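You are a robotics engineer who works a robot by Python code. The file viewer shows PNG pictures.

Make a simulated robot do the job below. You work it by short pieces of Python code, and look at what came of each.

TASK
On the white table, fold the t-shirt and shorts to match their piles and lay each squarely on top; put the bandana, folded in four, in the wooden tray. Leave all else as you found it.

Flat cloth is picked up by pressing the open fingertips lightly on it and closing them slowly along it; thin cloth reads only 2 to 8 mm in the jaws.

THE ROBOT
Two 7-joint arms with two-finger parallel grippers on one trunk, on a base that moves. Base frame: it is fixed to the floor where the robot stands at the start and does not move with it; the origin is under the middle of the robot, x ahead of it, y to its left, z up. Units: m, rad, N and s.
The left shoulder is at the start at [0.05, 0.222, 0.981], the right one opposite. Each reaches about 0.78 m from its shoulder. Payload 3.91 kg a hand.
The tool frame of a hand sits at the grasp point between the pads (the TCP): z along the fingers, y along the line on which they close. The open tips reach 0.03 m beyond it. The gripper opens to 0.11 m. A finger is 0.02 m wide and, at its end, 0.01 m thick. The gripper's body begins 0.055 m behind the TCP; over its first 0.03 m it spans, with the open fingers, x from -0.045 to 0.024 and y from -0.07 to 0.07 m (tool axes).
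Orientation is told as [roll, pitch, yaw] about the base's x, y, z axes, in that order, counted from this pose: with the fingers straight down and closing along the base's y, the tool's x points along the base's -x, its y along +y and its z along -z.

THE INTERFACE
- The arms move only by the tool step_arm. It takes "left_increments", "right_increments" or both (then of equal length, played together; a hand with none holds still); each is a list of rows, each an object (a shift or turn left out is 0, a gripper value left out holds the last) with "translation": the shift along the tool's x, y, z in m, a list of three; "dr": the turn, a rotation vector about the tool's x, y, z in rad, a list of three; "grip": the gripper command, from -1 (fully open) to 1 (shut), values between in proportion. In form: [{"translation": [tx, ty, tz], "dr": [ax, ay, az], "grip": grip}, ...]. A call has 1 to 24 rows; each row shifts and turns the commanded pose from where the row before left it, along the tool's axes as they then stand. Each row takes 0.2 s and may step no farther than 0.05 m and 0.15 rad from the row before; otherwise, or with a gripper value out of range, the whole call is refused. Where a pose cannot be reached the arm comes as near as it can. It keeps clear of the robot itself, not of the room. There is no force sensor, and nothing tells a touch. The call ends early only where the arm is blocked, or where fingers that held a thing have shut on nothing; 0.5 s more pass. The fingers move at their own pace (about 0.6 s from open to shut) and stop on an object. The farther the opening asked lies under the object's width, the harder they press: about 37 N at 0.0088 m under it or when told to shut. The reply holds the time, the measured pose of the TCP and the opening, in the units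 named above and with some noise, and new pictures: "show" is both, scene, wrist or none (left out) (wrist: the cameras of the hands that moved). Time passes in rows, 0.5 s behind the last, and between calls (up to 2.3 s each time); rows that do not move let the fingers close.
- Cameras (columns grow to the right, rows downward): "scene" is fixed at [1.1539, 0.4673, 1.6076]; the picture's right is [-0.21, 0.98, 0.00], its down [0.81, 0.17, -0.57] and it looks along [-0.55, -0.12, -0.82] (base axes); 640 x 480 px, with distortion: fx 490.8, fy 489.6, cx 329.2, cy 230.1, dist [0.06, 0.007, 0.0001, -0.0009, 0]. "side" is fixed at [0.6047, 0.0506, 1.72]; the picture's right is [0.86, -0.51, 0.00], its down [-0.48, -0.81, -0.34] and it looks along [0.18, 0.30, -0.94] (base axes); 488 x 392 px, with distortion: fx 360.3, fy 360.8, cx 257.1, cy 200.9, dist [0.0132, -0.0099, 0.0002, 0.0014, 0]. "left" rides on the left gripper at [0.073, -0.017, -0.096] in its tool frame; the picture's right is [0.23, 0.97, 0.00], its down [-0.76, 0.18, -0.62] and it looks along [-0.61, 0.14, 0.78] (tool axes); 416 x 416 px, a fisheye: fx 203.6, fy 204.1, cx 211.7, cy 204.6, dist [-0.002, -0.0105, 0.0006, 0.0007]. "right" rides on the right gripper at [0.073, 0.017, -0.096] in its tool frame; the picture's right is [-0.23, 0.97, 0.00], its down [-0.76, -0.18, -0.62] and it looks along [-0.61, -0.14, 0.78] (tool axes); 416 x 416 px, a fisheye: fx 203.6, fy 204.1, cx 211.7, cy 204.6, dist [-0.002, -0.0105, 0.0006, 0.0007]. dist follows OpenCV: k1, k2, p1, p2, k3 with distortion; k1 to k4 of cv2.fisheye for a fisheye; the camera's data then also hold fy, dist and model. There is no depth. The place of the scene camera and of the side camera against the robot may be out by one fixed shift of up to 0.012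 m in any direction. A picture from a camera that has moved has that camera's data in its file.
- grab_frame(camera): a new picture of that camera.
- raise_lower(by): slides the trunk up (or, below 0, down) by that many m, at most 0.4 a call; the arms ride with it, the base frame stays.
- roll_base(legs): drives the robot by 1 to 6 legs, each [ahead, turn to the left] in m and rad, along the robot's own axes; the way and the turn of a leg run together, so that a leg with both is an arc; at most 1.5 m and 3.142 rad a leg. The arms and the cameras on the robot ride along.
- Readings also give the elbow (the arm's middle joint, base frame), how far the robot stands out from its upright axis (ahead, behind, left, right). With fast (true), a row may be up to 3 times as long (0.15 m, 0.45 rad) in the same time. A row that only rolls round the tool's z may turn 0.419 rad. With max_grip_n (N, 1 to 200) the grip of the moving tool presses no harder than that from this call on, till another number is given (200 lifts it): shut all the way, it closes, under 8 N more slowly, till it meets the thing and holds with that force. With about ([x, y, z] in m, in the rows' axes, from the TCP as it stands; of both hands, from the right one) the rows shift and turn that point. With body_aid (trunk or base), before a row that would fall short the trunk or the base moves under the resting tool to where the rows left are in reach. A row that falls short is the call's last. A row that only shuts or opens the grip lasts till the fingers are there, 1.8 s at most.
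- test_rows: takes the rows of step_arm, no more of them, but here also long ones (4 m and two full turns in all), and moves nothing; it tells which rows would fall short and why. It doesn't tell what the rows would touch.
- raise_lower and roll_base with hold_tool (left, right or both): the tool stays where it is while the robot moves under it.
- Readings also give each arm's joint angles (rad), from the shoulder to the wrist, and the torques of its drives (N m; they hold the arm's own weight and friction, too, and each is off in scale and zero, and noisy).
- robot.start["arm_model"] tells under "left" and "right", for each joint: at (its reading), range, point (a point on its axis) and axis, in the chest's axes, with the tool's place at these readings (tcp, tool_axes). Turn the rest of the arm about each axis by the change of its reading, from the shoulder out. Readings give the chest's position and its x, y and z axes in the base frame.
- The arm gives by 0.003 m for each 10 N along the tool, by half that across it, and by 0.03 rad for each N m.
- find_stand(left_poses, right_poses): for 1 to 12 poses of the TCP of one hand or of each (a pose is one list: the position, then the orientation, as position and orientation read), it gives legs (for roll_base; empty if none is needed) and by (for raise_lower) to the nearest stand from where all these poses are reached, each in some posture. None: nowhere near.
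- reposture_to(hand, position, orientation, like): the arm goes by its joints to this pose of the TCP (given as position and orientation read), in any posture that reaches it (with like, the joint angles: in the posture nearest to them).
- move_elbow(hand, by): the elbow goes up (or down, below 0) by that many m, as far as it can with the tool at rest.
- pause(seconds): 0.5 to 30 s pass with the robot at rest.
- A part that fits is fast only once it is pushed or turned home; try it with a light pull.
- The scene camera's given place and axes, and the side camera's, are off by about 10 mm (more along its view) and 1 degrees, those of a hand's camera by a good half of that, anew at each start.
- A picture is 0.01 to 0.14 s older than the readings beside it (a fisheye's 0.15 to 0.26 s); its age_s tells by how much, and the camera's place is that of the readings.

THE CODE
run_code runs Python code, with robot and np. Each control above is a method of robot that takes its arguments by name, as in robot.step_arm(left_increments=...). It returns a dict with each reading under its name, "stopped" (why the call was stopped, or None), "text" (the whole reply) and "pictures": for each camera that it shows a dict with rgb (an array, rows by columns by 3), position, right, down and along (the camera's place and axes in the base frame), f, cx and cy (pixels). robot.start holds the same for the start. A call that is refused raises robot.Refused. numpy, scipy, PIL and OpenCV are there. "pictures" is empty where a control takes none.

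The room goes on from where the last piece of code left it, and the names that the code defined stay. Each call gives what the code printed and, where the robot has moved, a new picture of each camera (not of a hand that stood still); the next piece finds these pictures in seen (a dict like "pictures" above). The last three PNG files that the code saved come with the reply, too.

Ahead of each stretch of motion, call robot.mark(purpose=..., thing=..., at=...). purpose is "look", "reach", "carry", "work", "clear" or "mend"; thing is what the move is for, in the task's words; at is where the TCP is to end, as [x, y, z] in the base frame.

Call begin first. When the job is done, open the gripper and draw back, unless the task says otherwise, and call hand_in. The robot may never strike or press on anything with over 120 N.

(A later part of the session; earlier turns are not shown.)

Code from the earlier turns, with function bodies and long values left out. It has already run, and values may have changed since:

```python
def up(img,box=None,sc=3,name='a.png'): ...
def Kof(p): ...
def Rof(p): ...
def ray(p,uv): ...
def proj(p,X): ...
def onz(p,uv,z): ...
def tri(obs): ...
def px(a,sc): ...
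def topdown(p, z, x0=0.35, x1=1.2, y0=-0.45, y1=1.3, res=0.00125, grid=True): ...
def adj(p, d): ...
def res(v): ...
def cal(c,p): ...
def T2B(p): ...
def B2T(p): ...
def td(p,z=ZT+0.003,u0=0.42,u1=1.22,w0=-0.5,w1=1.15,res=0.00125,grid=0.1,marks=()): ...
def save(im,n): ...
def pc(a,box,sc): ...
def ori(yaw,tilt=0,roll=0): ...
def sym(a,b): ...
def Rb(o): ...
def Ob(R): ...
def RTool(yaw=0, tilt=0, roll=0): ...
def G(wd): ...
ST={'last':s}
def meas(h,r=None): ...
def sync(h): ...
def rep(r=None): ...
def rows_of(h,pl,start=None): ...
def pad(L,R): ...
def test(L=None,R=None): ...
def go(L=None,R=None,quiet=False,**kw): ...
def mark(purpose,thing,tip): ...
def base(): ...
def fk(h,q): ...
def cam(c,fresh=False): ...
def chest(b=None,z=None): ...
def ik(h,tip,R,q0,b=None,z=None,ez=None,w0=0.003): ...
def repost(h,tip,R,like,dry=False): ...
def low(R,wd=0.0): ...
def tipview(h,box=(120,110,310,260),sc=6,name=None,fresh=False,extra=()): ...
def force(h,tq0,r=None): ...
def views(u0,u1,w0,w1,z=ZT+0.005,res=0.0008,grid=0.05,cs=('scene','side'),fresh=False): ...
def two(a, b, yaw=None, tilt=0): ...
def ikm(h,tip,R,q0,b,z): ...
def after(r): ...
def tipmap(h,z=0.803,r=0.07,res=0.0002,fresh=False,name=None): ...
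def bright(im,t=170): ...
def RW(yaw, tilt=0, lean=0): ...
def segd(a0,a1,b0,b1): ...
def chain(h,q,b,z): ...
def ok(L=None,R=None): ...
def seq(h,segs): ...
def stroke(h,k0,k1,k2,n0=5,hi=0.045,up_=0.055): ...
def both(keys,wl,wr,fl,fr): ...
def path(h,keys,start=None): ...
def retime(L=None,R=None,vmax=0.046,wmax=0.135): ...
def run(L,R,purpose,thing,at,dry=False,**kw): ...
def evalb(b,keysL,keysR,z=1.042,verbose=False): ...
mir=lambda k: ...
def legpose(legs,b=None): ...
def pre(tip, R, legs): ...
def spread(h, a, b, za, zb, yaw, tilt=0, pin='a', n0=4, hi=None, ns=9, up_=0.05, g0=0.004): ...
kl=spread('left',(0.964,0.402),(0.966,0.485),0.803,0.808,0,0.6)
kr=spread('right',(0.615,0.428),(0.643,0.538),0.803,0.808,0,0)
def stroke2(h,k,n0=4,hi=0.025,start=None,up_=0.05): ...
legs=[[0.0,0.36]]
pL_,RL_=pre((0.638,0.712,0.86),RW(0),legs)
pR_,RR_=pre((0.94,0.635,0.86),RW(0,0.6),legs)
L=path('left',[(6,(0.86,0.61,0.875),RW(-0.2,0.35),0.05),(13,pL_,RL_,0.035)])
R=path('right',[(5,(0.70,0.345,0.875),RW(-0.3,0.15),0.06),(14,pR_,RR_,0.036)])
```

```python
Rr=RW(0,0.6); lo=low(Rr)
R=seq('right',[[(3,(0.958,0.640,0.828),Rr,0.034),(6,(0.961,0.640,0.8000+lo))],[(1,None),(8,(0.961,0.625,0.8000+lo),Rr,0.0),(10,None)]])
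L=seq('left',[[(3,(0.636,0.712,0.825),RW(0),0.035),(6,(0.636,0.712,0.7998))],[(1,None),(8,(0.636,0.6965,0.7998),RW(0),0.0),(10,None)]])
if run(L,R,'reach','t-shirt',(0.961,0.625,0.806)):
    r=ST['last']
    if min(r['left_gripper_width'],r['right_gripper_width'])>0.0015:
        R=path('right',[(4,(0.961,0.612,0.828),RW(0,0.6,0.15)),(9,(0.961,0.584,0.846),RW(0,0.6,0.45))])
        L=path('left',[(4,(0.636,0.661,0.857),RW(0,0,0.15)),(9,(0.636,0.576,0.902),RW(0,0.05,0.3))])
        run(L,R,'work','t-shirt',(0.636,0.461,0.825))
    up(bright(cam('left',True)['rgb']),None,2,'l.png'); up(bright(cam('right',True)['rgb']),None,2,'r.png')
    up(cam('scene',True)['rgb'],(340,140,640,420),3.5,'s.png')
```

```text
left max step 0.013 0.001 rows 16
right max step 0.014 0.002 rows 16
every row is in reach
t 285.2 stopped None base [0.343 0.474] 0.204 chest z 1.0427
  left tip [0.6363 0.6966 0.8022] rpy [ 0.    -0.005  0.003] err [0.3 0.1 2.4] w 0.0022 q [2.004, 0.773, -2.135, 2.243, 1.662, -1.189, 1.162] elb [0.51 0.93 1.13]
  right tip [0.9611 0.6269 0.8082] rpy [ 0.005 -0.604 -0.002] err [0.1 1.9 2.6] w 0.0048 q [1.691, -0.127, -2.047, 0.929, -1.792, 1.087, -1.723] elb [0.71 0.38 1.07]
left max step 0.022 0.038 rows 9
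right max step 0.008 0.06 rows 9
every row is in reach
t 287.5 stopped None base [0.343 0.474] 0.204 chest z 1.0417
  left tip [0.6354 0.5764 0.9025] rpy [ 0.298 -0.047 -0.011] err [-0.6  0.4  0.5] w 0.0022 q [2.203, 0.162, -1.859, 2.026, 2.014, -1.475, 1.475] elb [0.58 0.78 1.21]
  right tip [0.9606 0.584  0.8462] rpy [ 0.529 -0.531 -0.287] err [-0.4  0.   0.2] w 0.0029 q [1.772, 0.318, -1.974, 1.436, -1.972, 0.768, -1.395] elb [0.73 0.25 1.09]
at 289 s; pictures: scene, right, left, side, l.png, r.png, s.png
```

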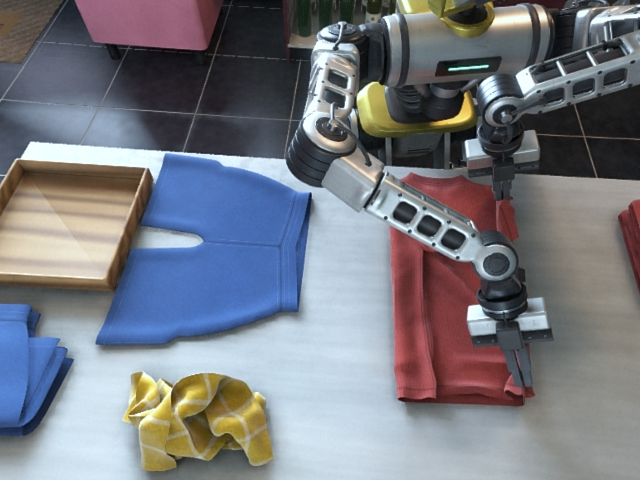

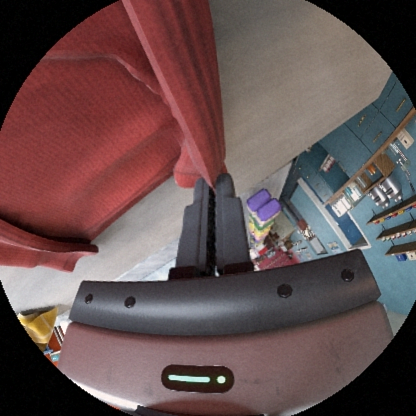

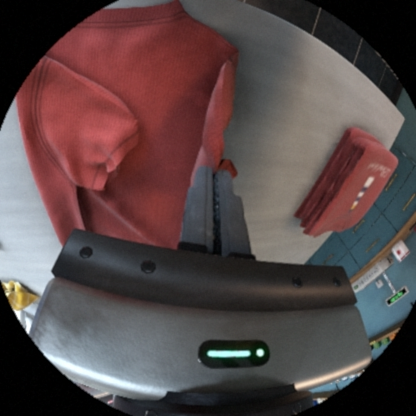

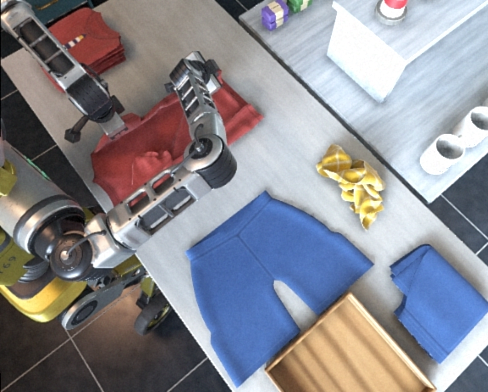

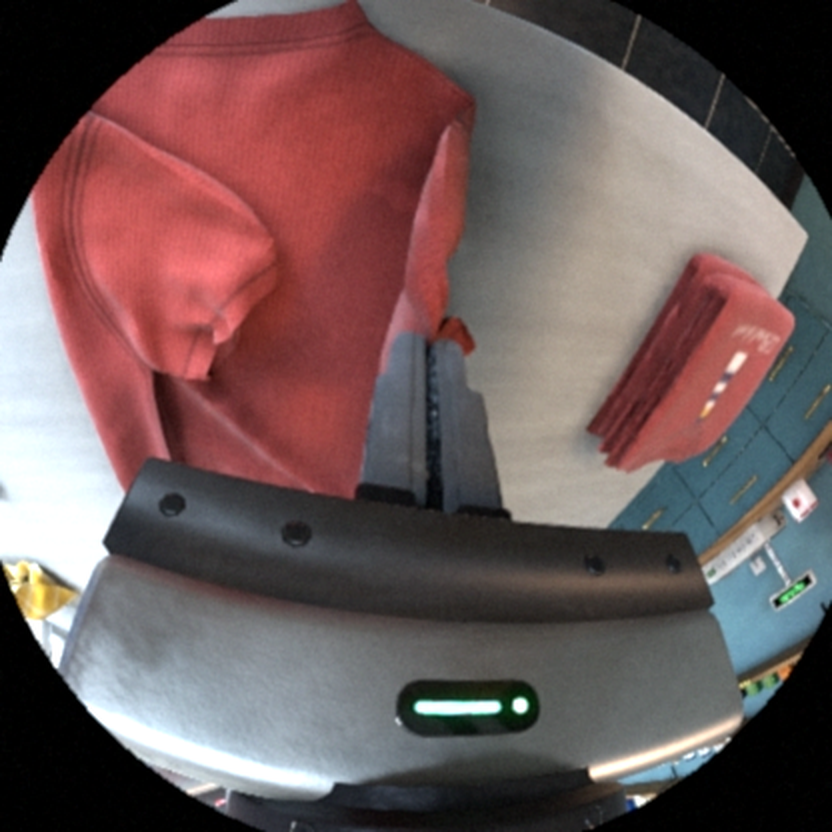

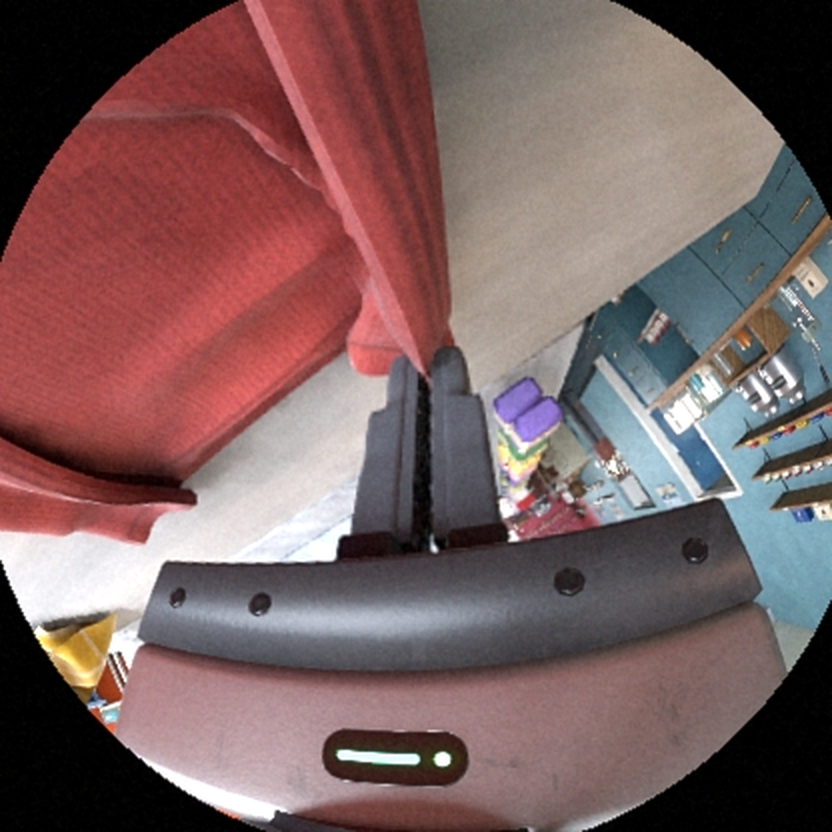

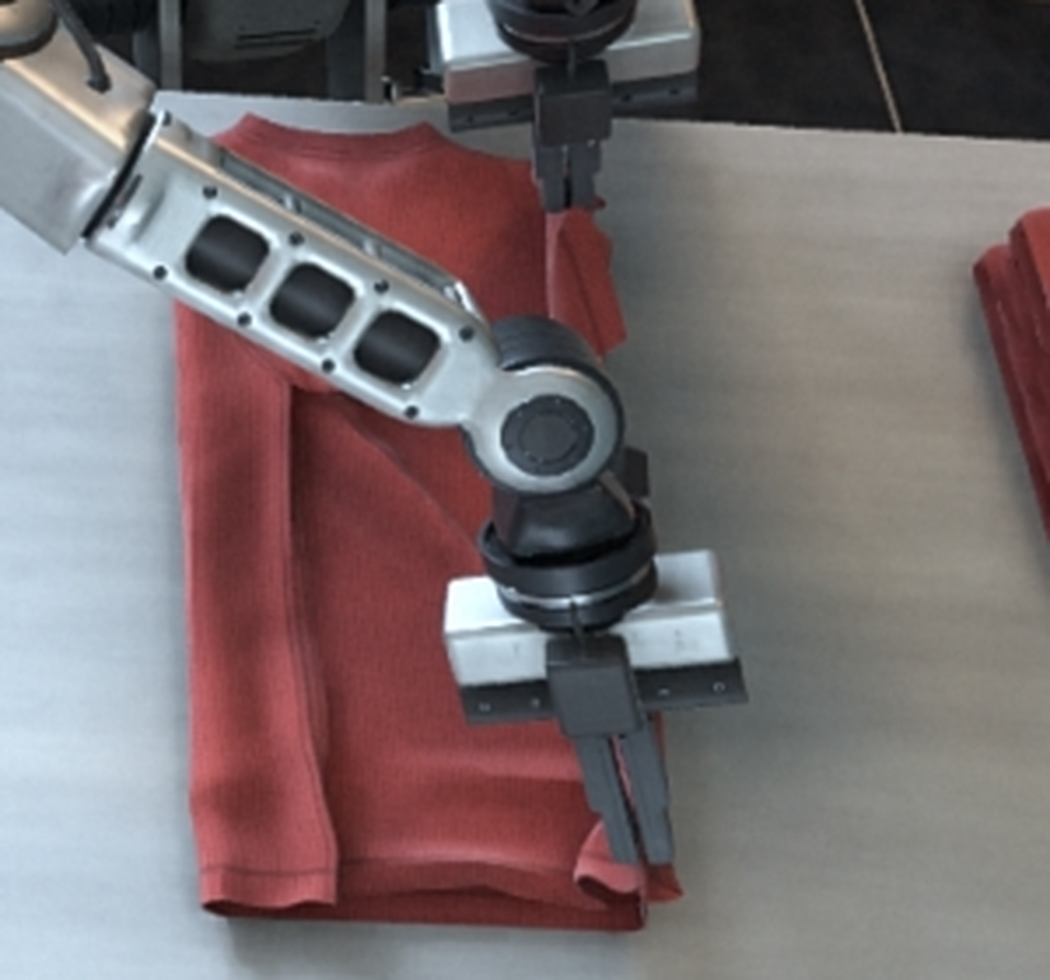

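```python
R=path('right',[(5,(0.961,0.562,0.838),RW(0,0.6,0.68)),(10,(0.961,0.547,0.821),RW(0,0.6,0.85))])
L=path('left',[(5,(0.636,0.508,0.872),RW(0,0.1,0.33)),(10,(0.636,0.468,0.828),RW(0,0.15,0.33))])
if run(L,R,'work','t-shirt',(0.636,0.468,0.828)):
    views(0.45,1.05,0.3,0.7,z=0.808,res=0.0006,fresh=True)
    up(bright(cam('right',True)['rgb']),None,2,'r.png')
```

```text
left max step 0.016 0.012 rows 10
right max step 0.006 0.046 rows 10
every row is in reach
t 291.2 stopped None base [0.343 0.474] 0.204 chest z 1.0423
  left tip [0.6355 0.4681 0.8274] rpy [ 0.333 -0.14  -0.051] err [-0.5  0.1 -0.6] w 0.0022 q [2.093, -0.293, -1.913, 1.792, 1.901, -1.367, 1.681] elb [0.61 0.65 1.18]
  right tip [0.9608 0.547  0.8212] rpy [ 0.943 -0.382 -0.474] err [-0.2 -0.   0.2] w 0.0029 q [1.524, 0.623, -1.838, 1.597, -2.407, 0.431, -1.091] elb [0.72 0.16 1.02]
at 292 s; pictures: scene, right, left, side, v_scene.png, v_side.png, r.png
```

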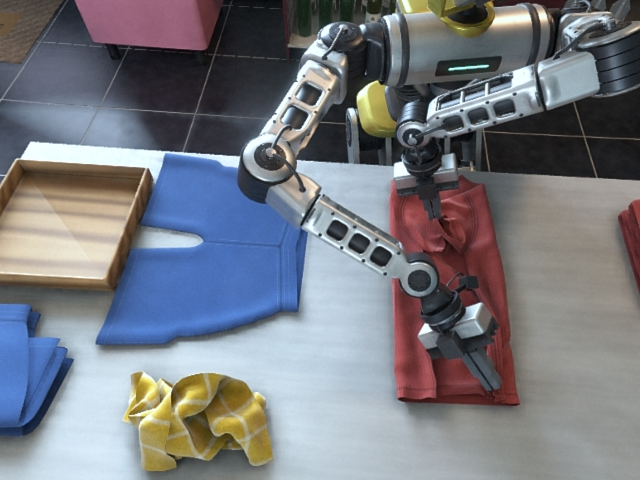

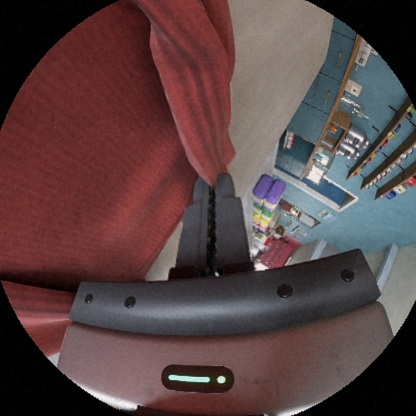

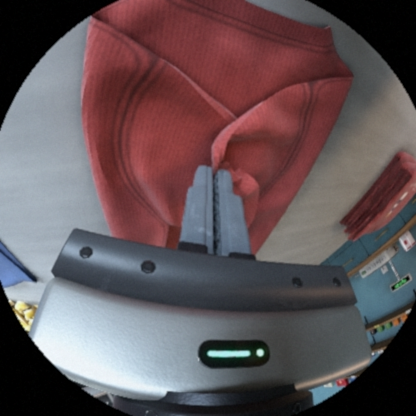

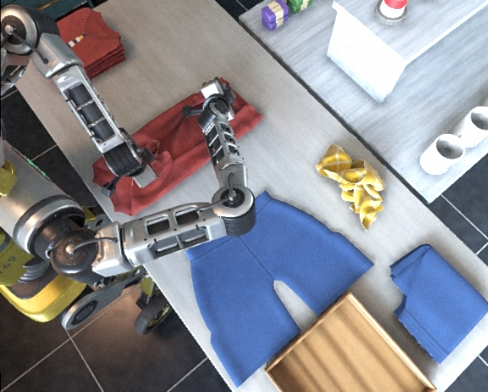

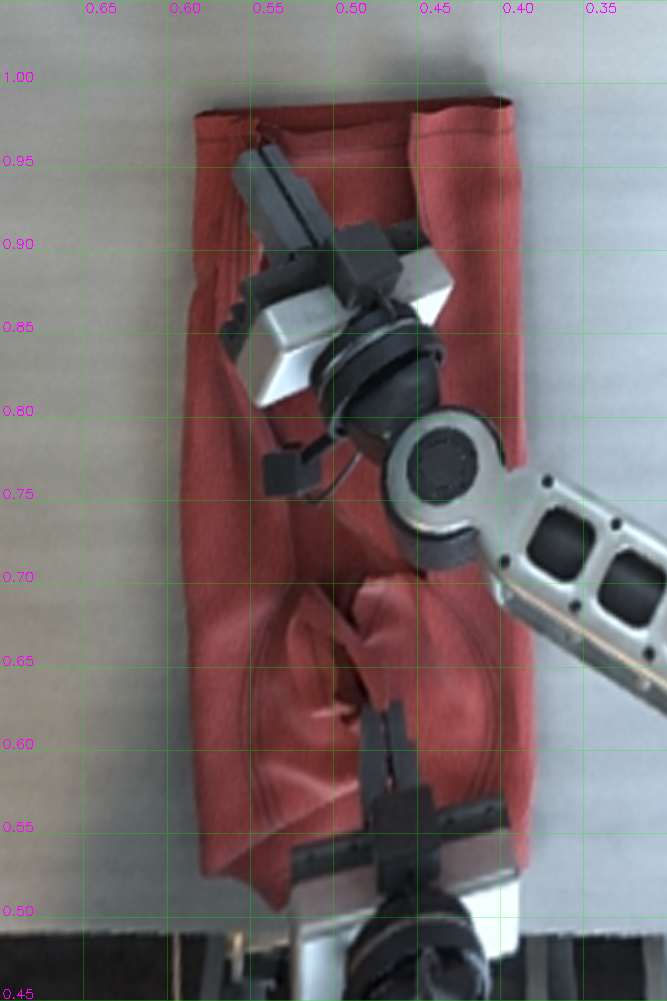

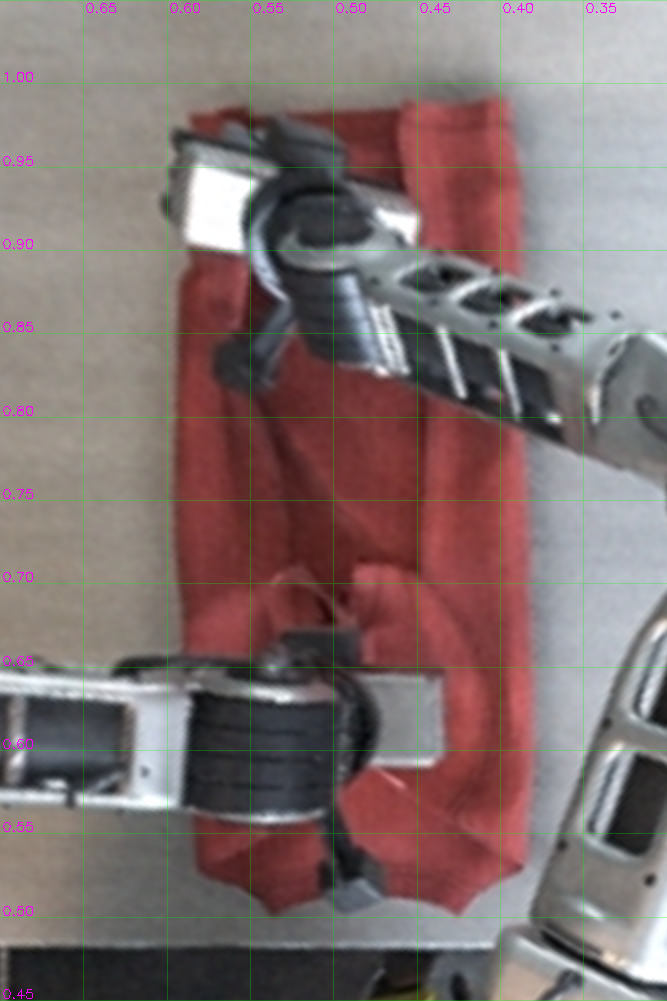

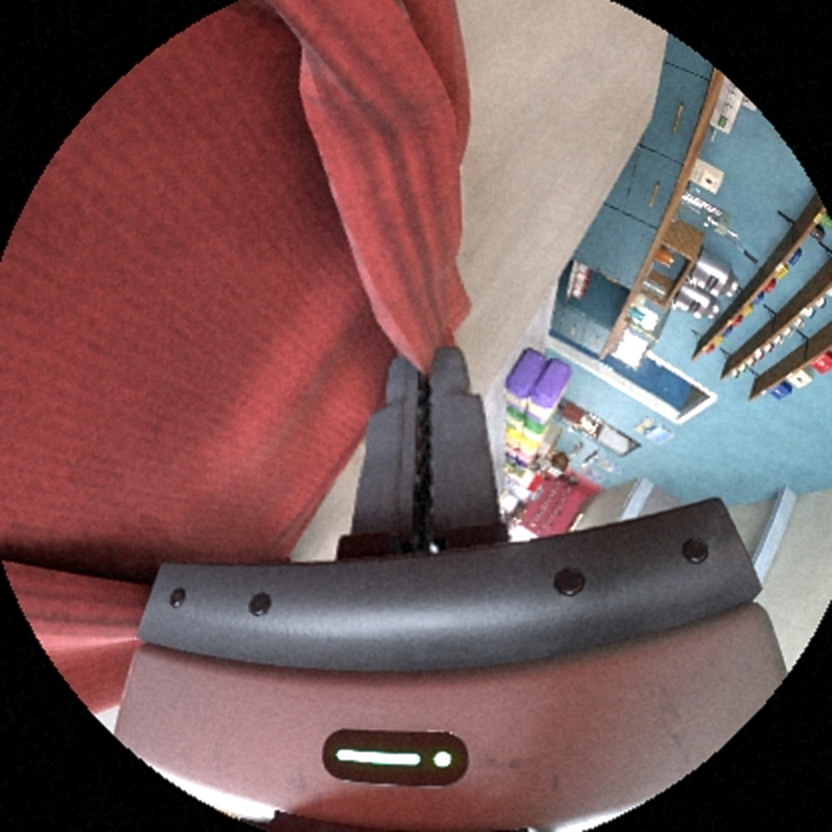

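```python
R=seq('right',[[(3,None)],[(2,(0.961,0.545,0.823),None,0.016)],[(3,(0.951,0.525,0.85),RW(0,0.6,0.55)),(8,(0.945,0.565,0.865),RW(0,0.6),0.004)]])
L=seq('left',[[(3,(0.634,0.455,0.826),RW(0,0.15,0.28))],[(2,(0.634,0.453,0.828),None,0.02)],[(3,(0.634,0.446,0.868),RW(0,0.1,0.15)),(8,(0.625,0.535,0.872),RW(0),0.004)]])
if run(L,R,'work','t-shirt',(0.625,0.535,0.872)):
    views(0.45,1.05,0.3,0.7,res=0.0006,z=0.808,fresh=True,cs=('scene',))
    tipmap('right',z=0.81,r=0.09,fresh=True); tipmap('left',z=0.812,r=0.11,res=0.00025,fresh=True)
```

```text
left max step 0.024 0.046 rows 13
right max step 0.014 0.11 rows 13
every row is in reach
t 294.7 stopped None base [0.343 0.473] 0.204 chest z 1.0415
  left tip [0.6248 0.5355 0.8716] rpy [-0.004  0.     0.001] err [-0.2  0.5 -0.4] w 0.0049 q [2.07, 0.26, -1.826, 2.096, 1.948, -1.241, 1.506] elb [0.59 0.81 1.18]
  right tip [0.9449 0.5656 0.8648] rpy [ 0.003 -0.597  0.003] err [-0.1  0.6 -0.2] w 0.0034 q [1.906, 0.11, -2.061, 1.321, -1.747, 1.121, -1.644] elb [0.72 0.31 1.13]
at 295 s; pictures: scene, right, left, side, v_scene.png, m_right.png, m_left.png
```

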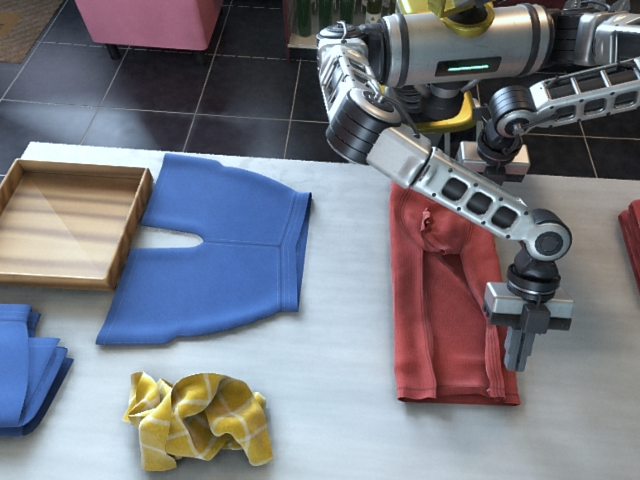

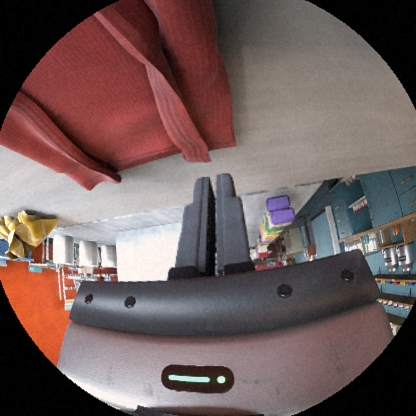

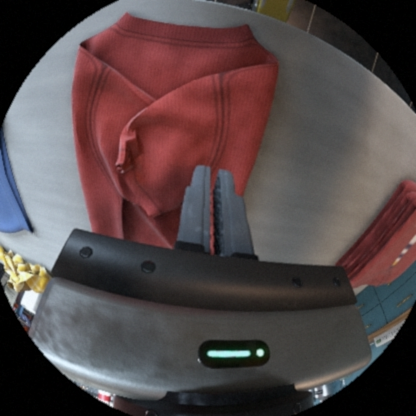

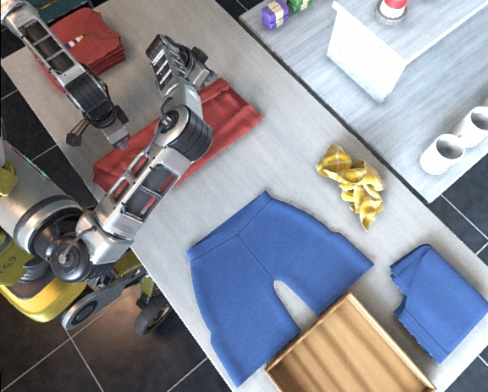

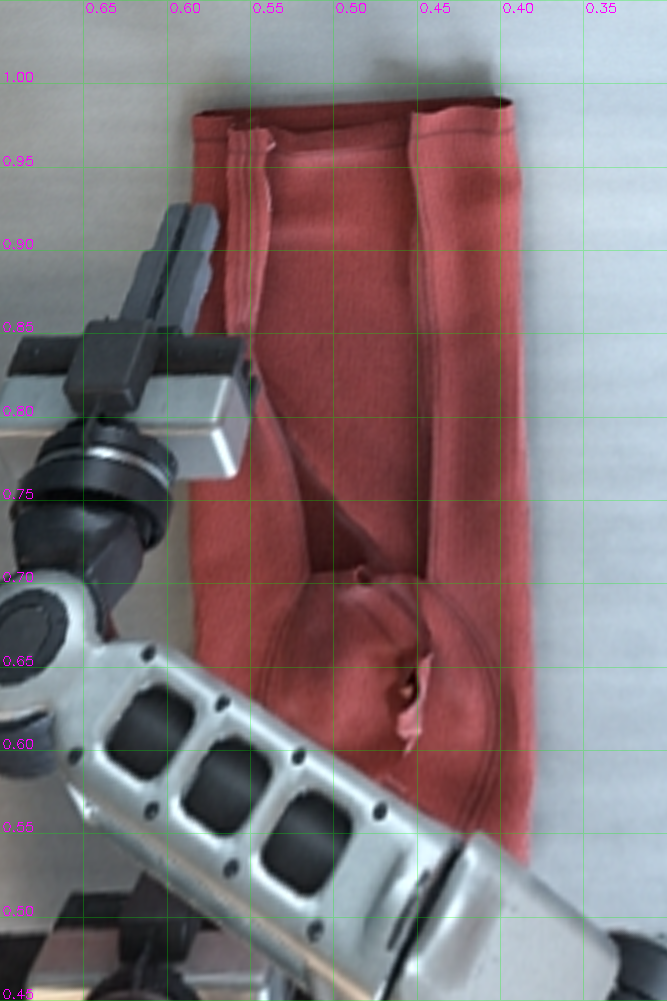

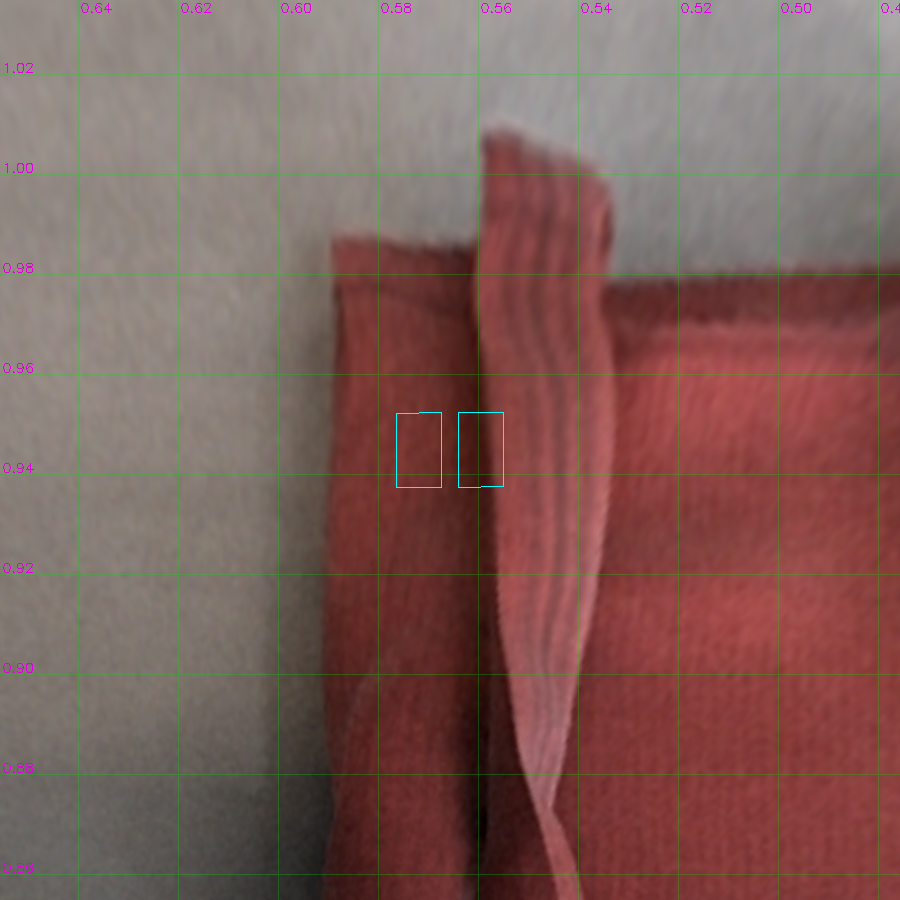

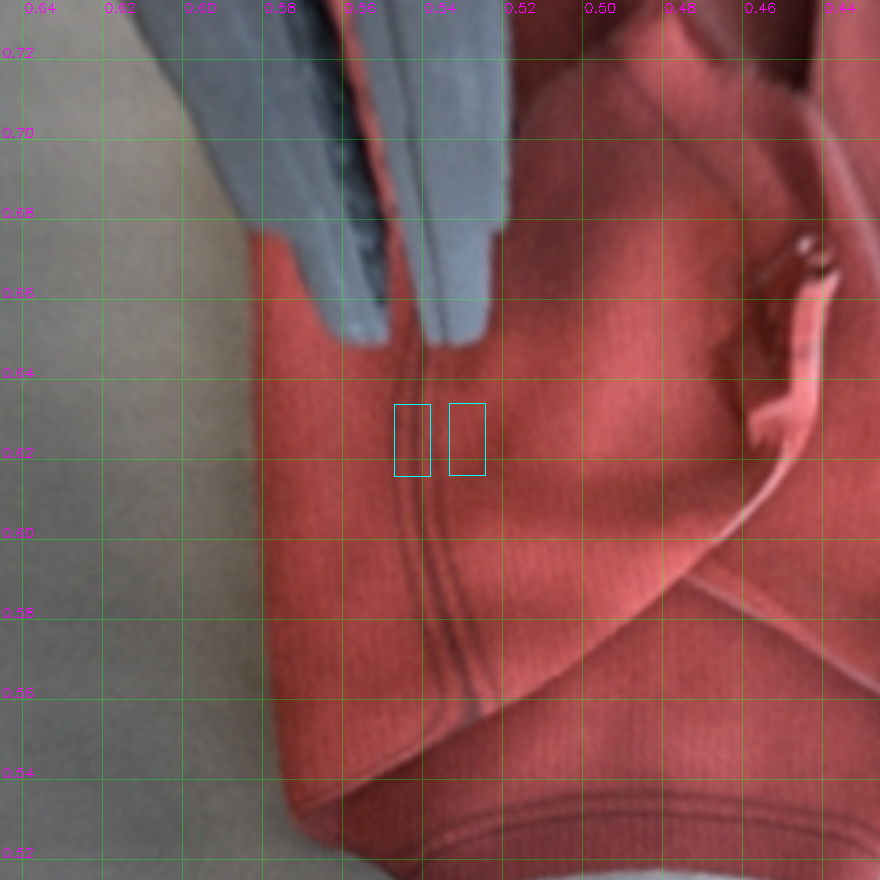

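```python
kr=spread('right',(0.958,0.582),(0.960,0.492),0.803,0.8075,0,0.6,pin='b')
kl=spread('left',(0.622,0.520),(0.638,0.410),0.806,0.8105,0,0,pin='b')
L=stroke2('left',kl,n0=3);R=stroke2('right',kr,n0=3)
if run(L,R,'work','t-shirt',kl[2][0]):
    views(0.45,1.05,0.3,0.7,res=0.0006,z=0.808,fresh=True,cs=('scene',))
    up(bright(cam('left',True)['rgb']),None,2,'l.png'); up(bright(cam('right',True)['rgb']),None,2,'r.png')
```

```text
left max step 0.021 0.054 rows 20
right max step 0.021 0.025 rows 20
every row is in reach
t 299.2 stopped None base [0.343 0.474] 0.204 chest z 1.0415
  left tip [0.6294 0.4654 0.8589] rpy [-0.042  0.     0.141] err [-0.6  0.4  0.7] w 0.1009 q [2.012, 0.047, -1.792, 1.946, 1.923, -1.201, 1.728] elb [0.61 0.75 1.16]
  right tip [0.959  0.5373 0.8614] rpy [-0.058 -0.6    0.059] err [-0.   0.3  0.5] w 0.0798 q [1.918, 0.155, -2.107, 1.333, -1.742, 1.101, -1.712] elb [0.72 0.29 1.13]
at 299 s; pictures: scene, right, left, side, v_scene.png, l.png, r.png
```

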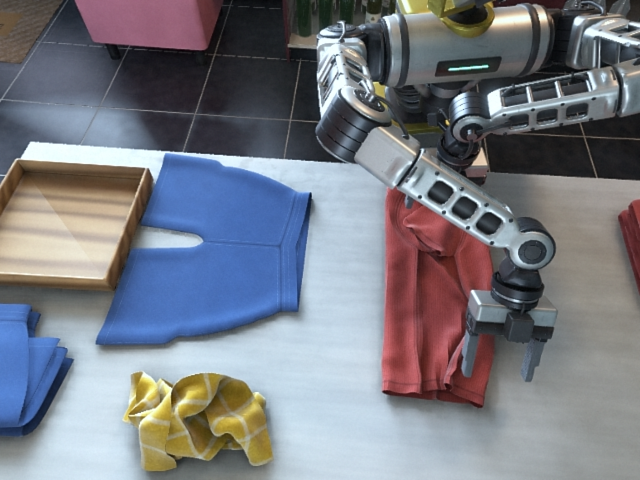

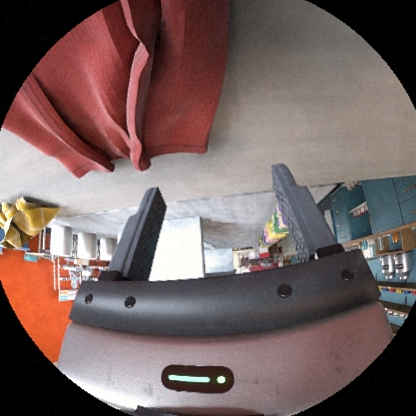

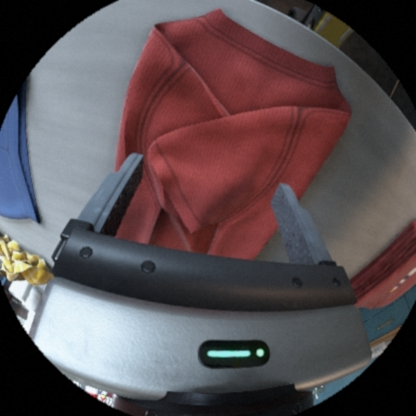

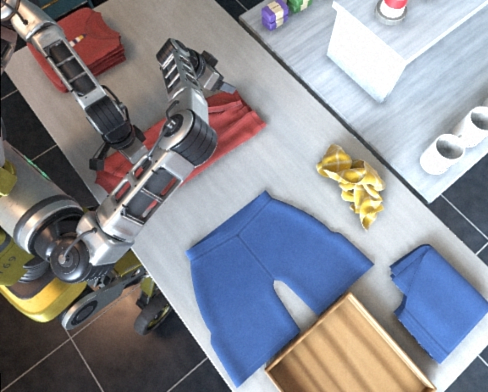

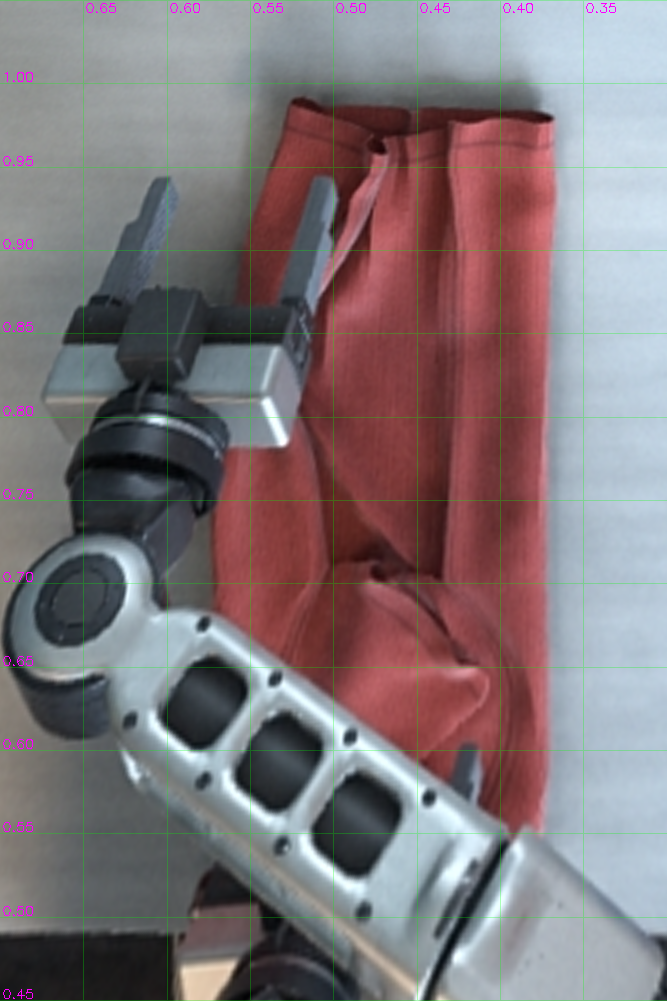

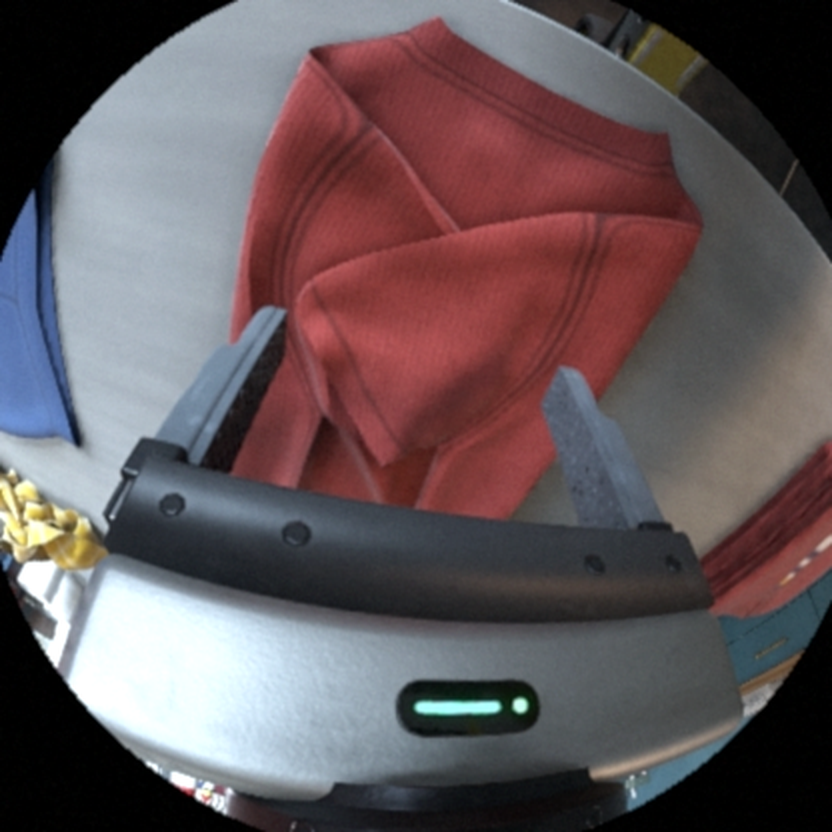

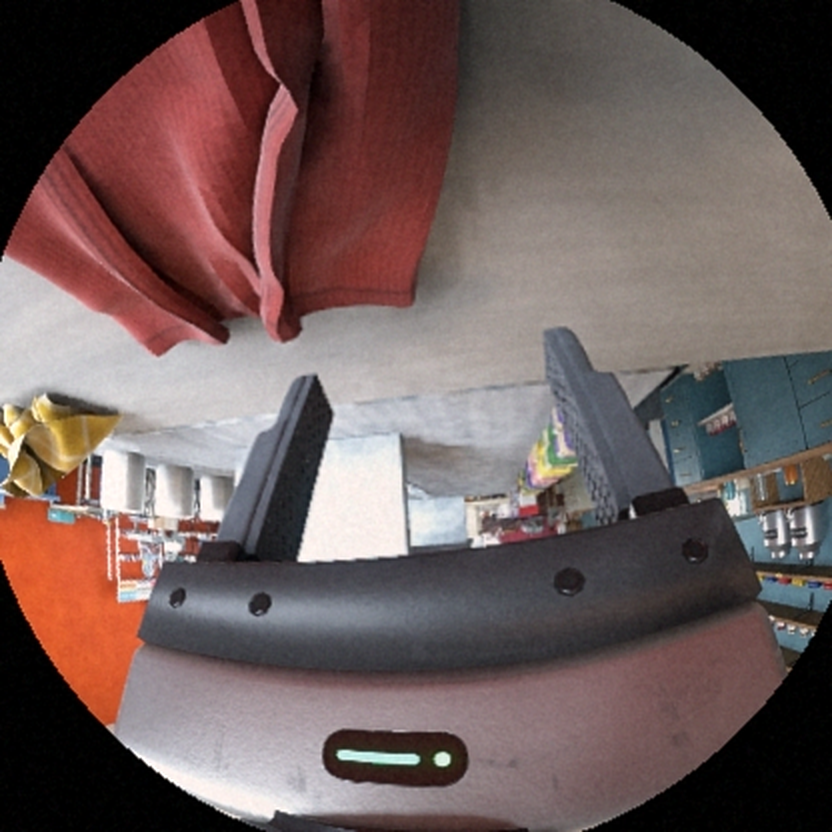

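```python
lo=low(RW(0,0.6))
k0=two((0.955,0.440,0.8025+lo),(0.955,0.509,0.8025+lo),0,0.6)
k1=two((0.955,0.440,0.8025+lo),(0.955,0.553,0.8025+lo),0,0.6)
R=seq('right',[[(4,k0[0]+[0,0,0.035],k0[1],k0[2]),(8,k0[0])],[(1,None),(8,)+k1],[(1,None),(4,k1[0]+[-0.003,0.01,0.05])]])
if run(None,R,'mend','t-shirt',k1[0]):
    views(0.45,1.05,0.3,0.7,res=0.0006,z=0.808,fresh=True,cs=('scene',))
    tipmap('right',z=0.81,r=0.13,res=0.0003,fresh=True); up(bright(cam('right',True)['rgb']),None,2,'r.png')
```

```text
right max step 0.022 0.014 rows 20
every row is in reach
t 308.5 stopped None base [0.343 0.474] 0.204 chest z 1.0415
  left tip [0.6292 0.4655 0.8586] rpy [-0.042  0.002  0.143] err [-0.8  0.5  0.4] w 0.1009 q [2.012, 0.047, -1.792, 1.946, 1.923, -1.199, 1.728] elb [0.61 0.75 1.16]
  right tip [0.9519 0.507  0.8587] rpy [-0.005 -0.602  0.001] err [-0.1  0.5  0.5] w 0.1032 q [1.936, 0.278, -2.107, 1.478, -1.806, 1.084, -1.63] elb [0.72 0.26 1.14]
at 308 s; pictures: scene, right, side, v_scene.png, m_right.png, r.png
```

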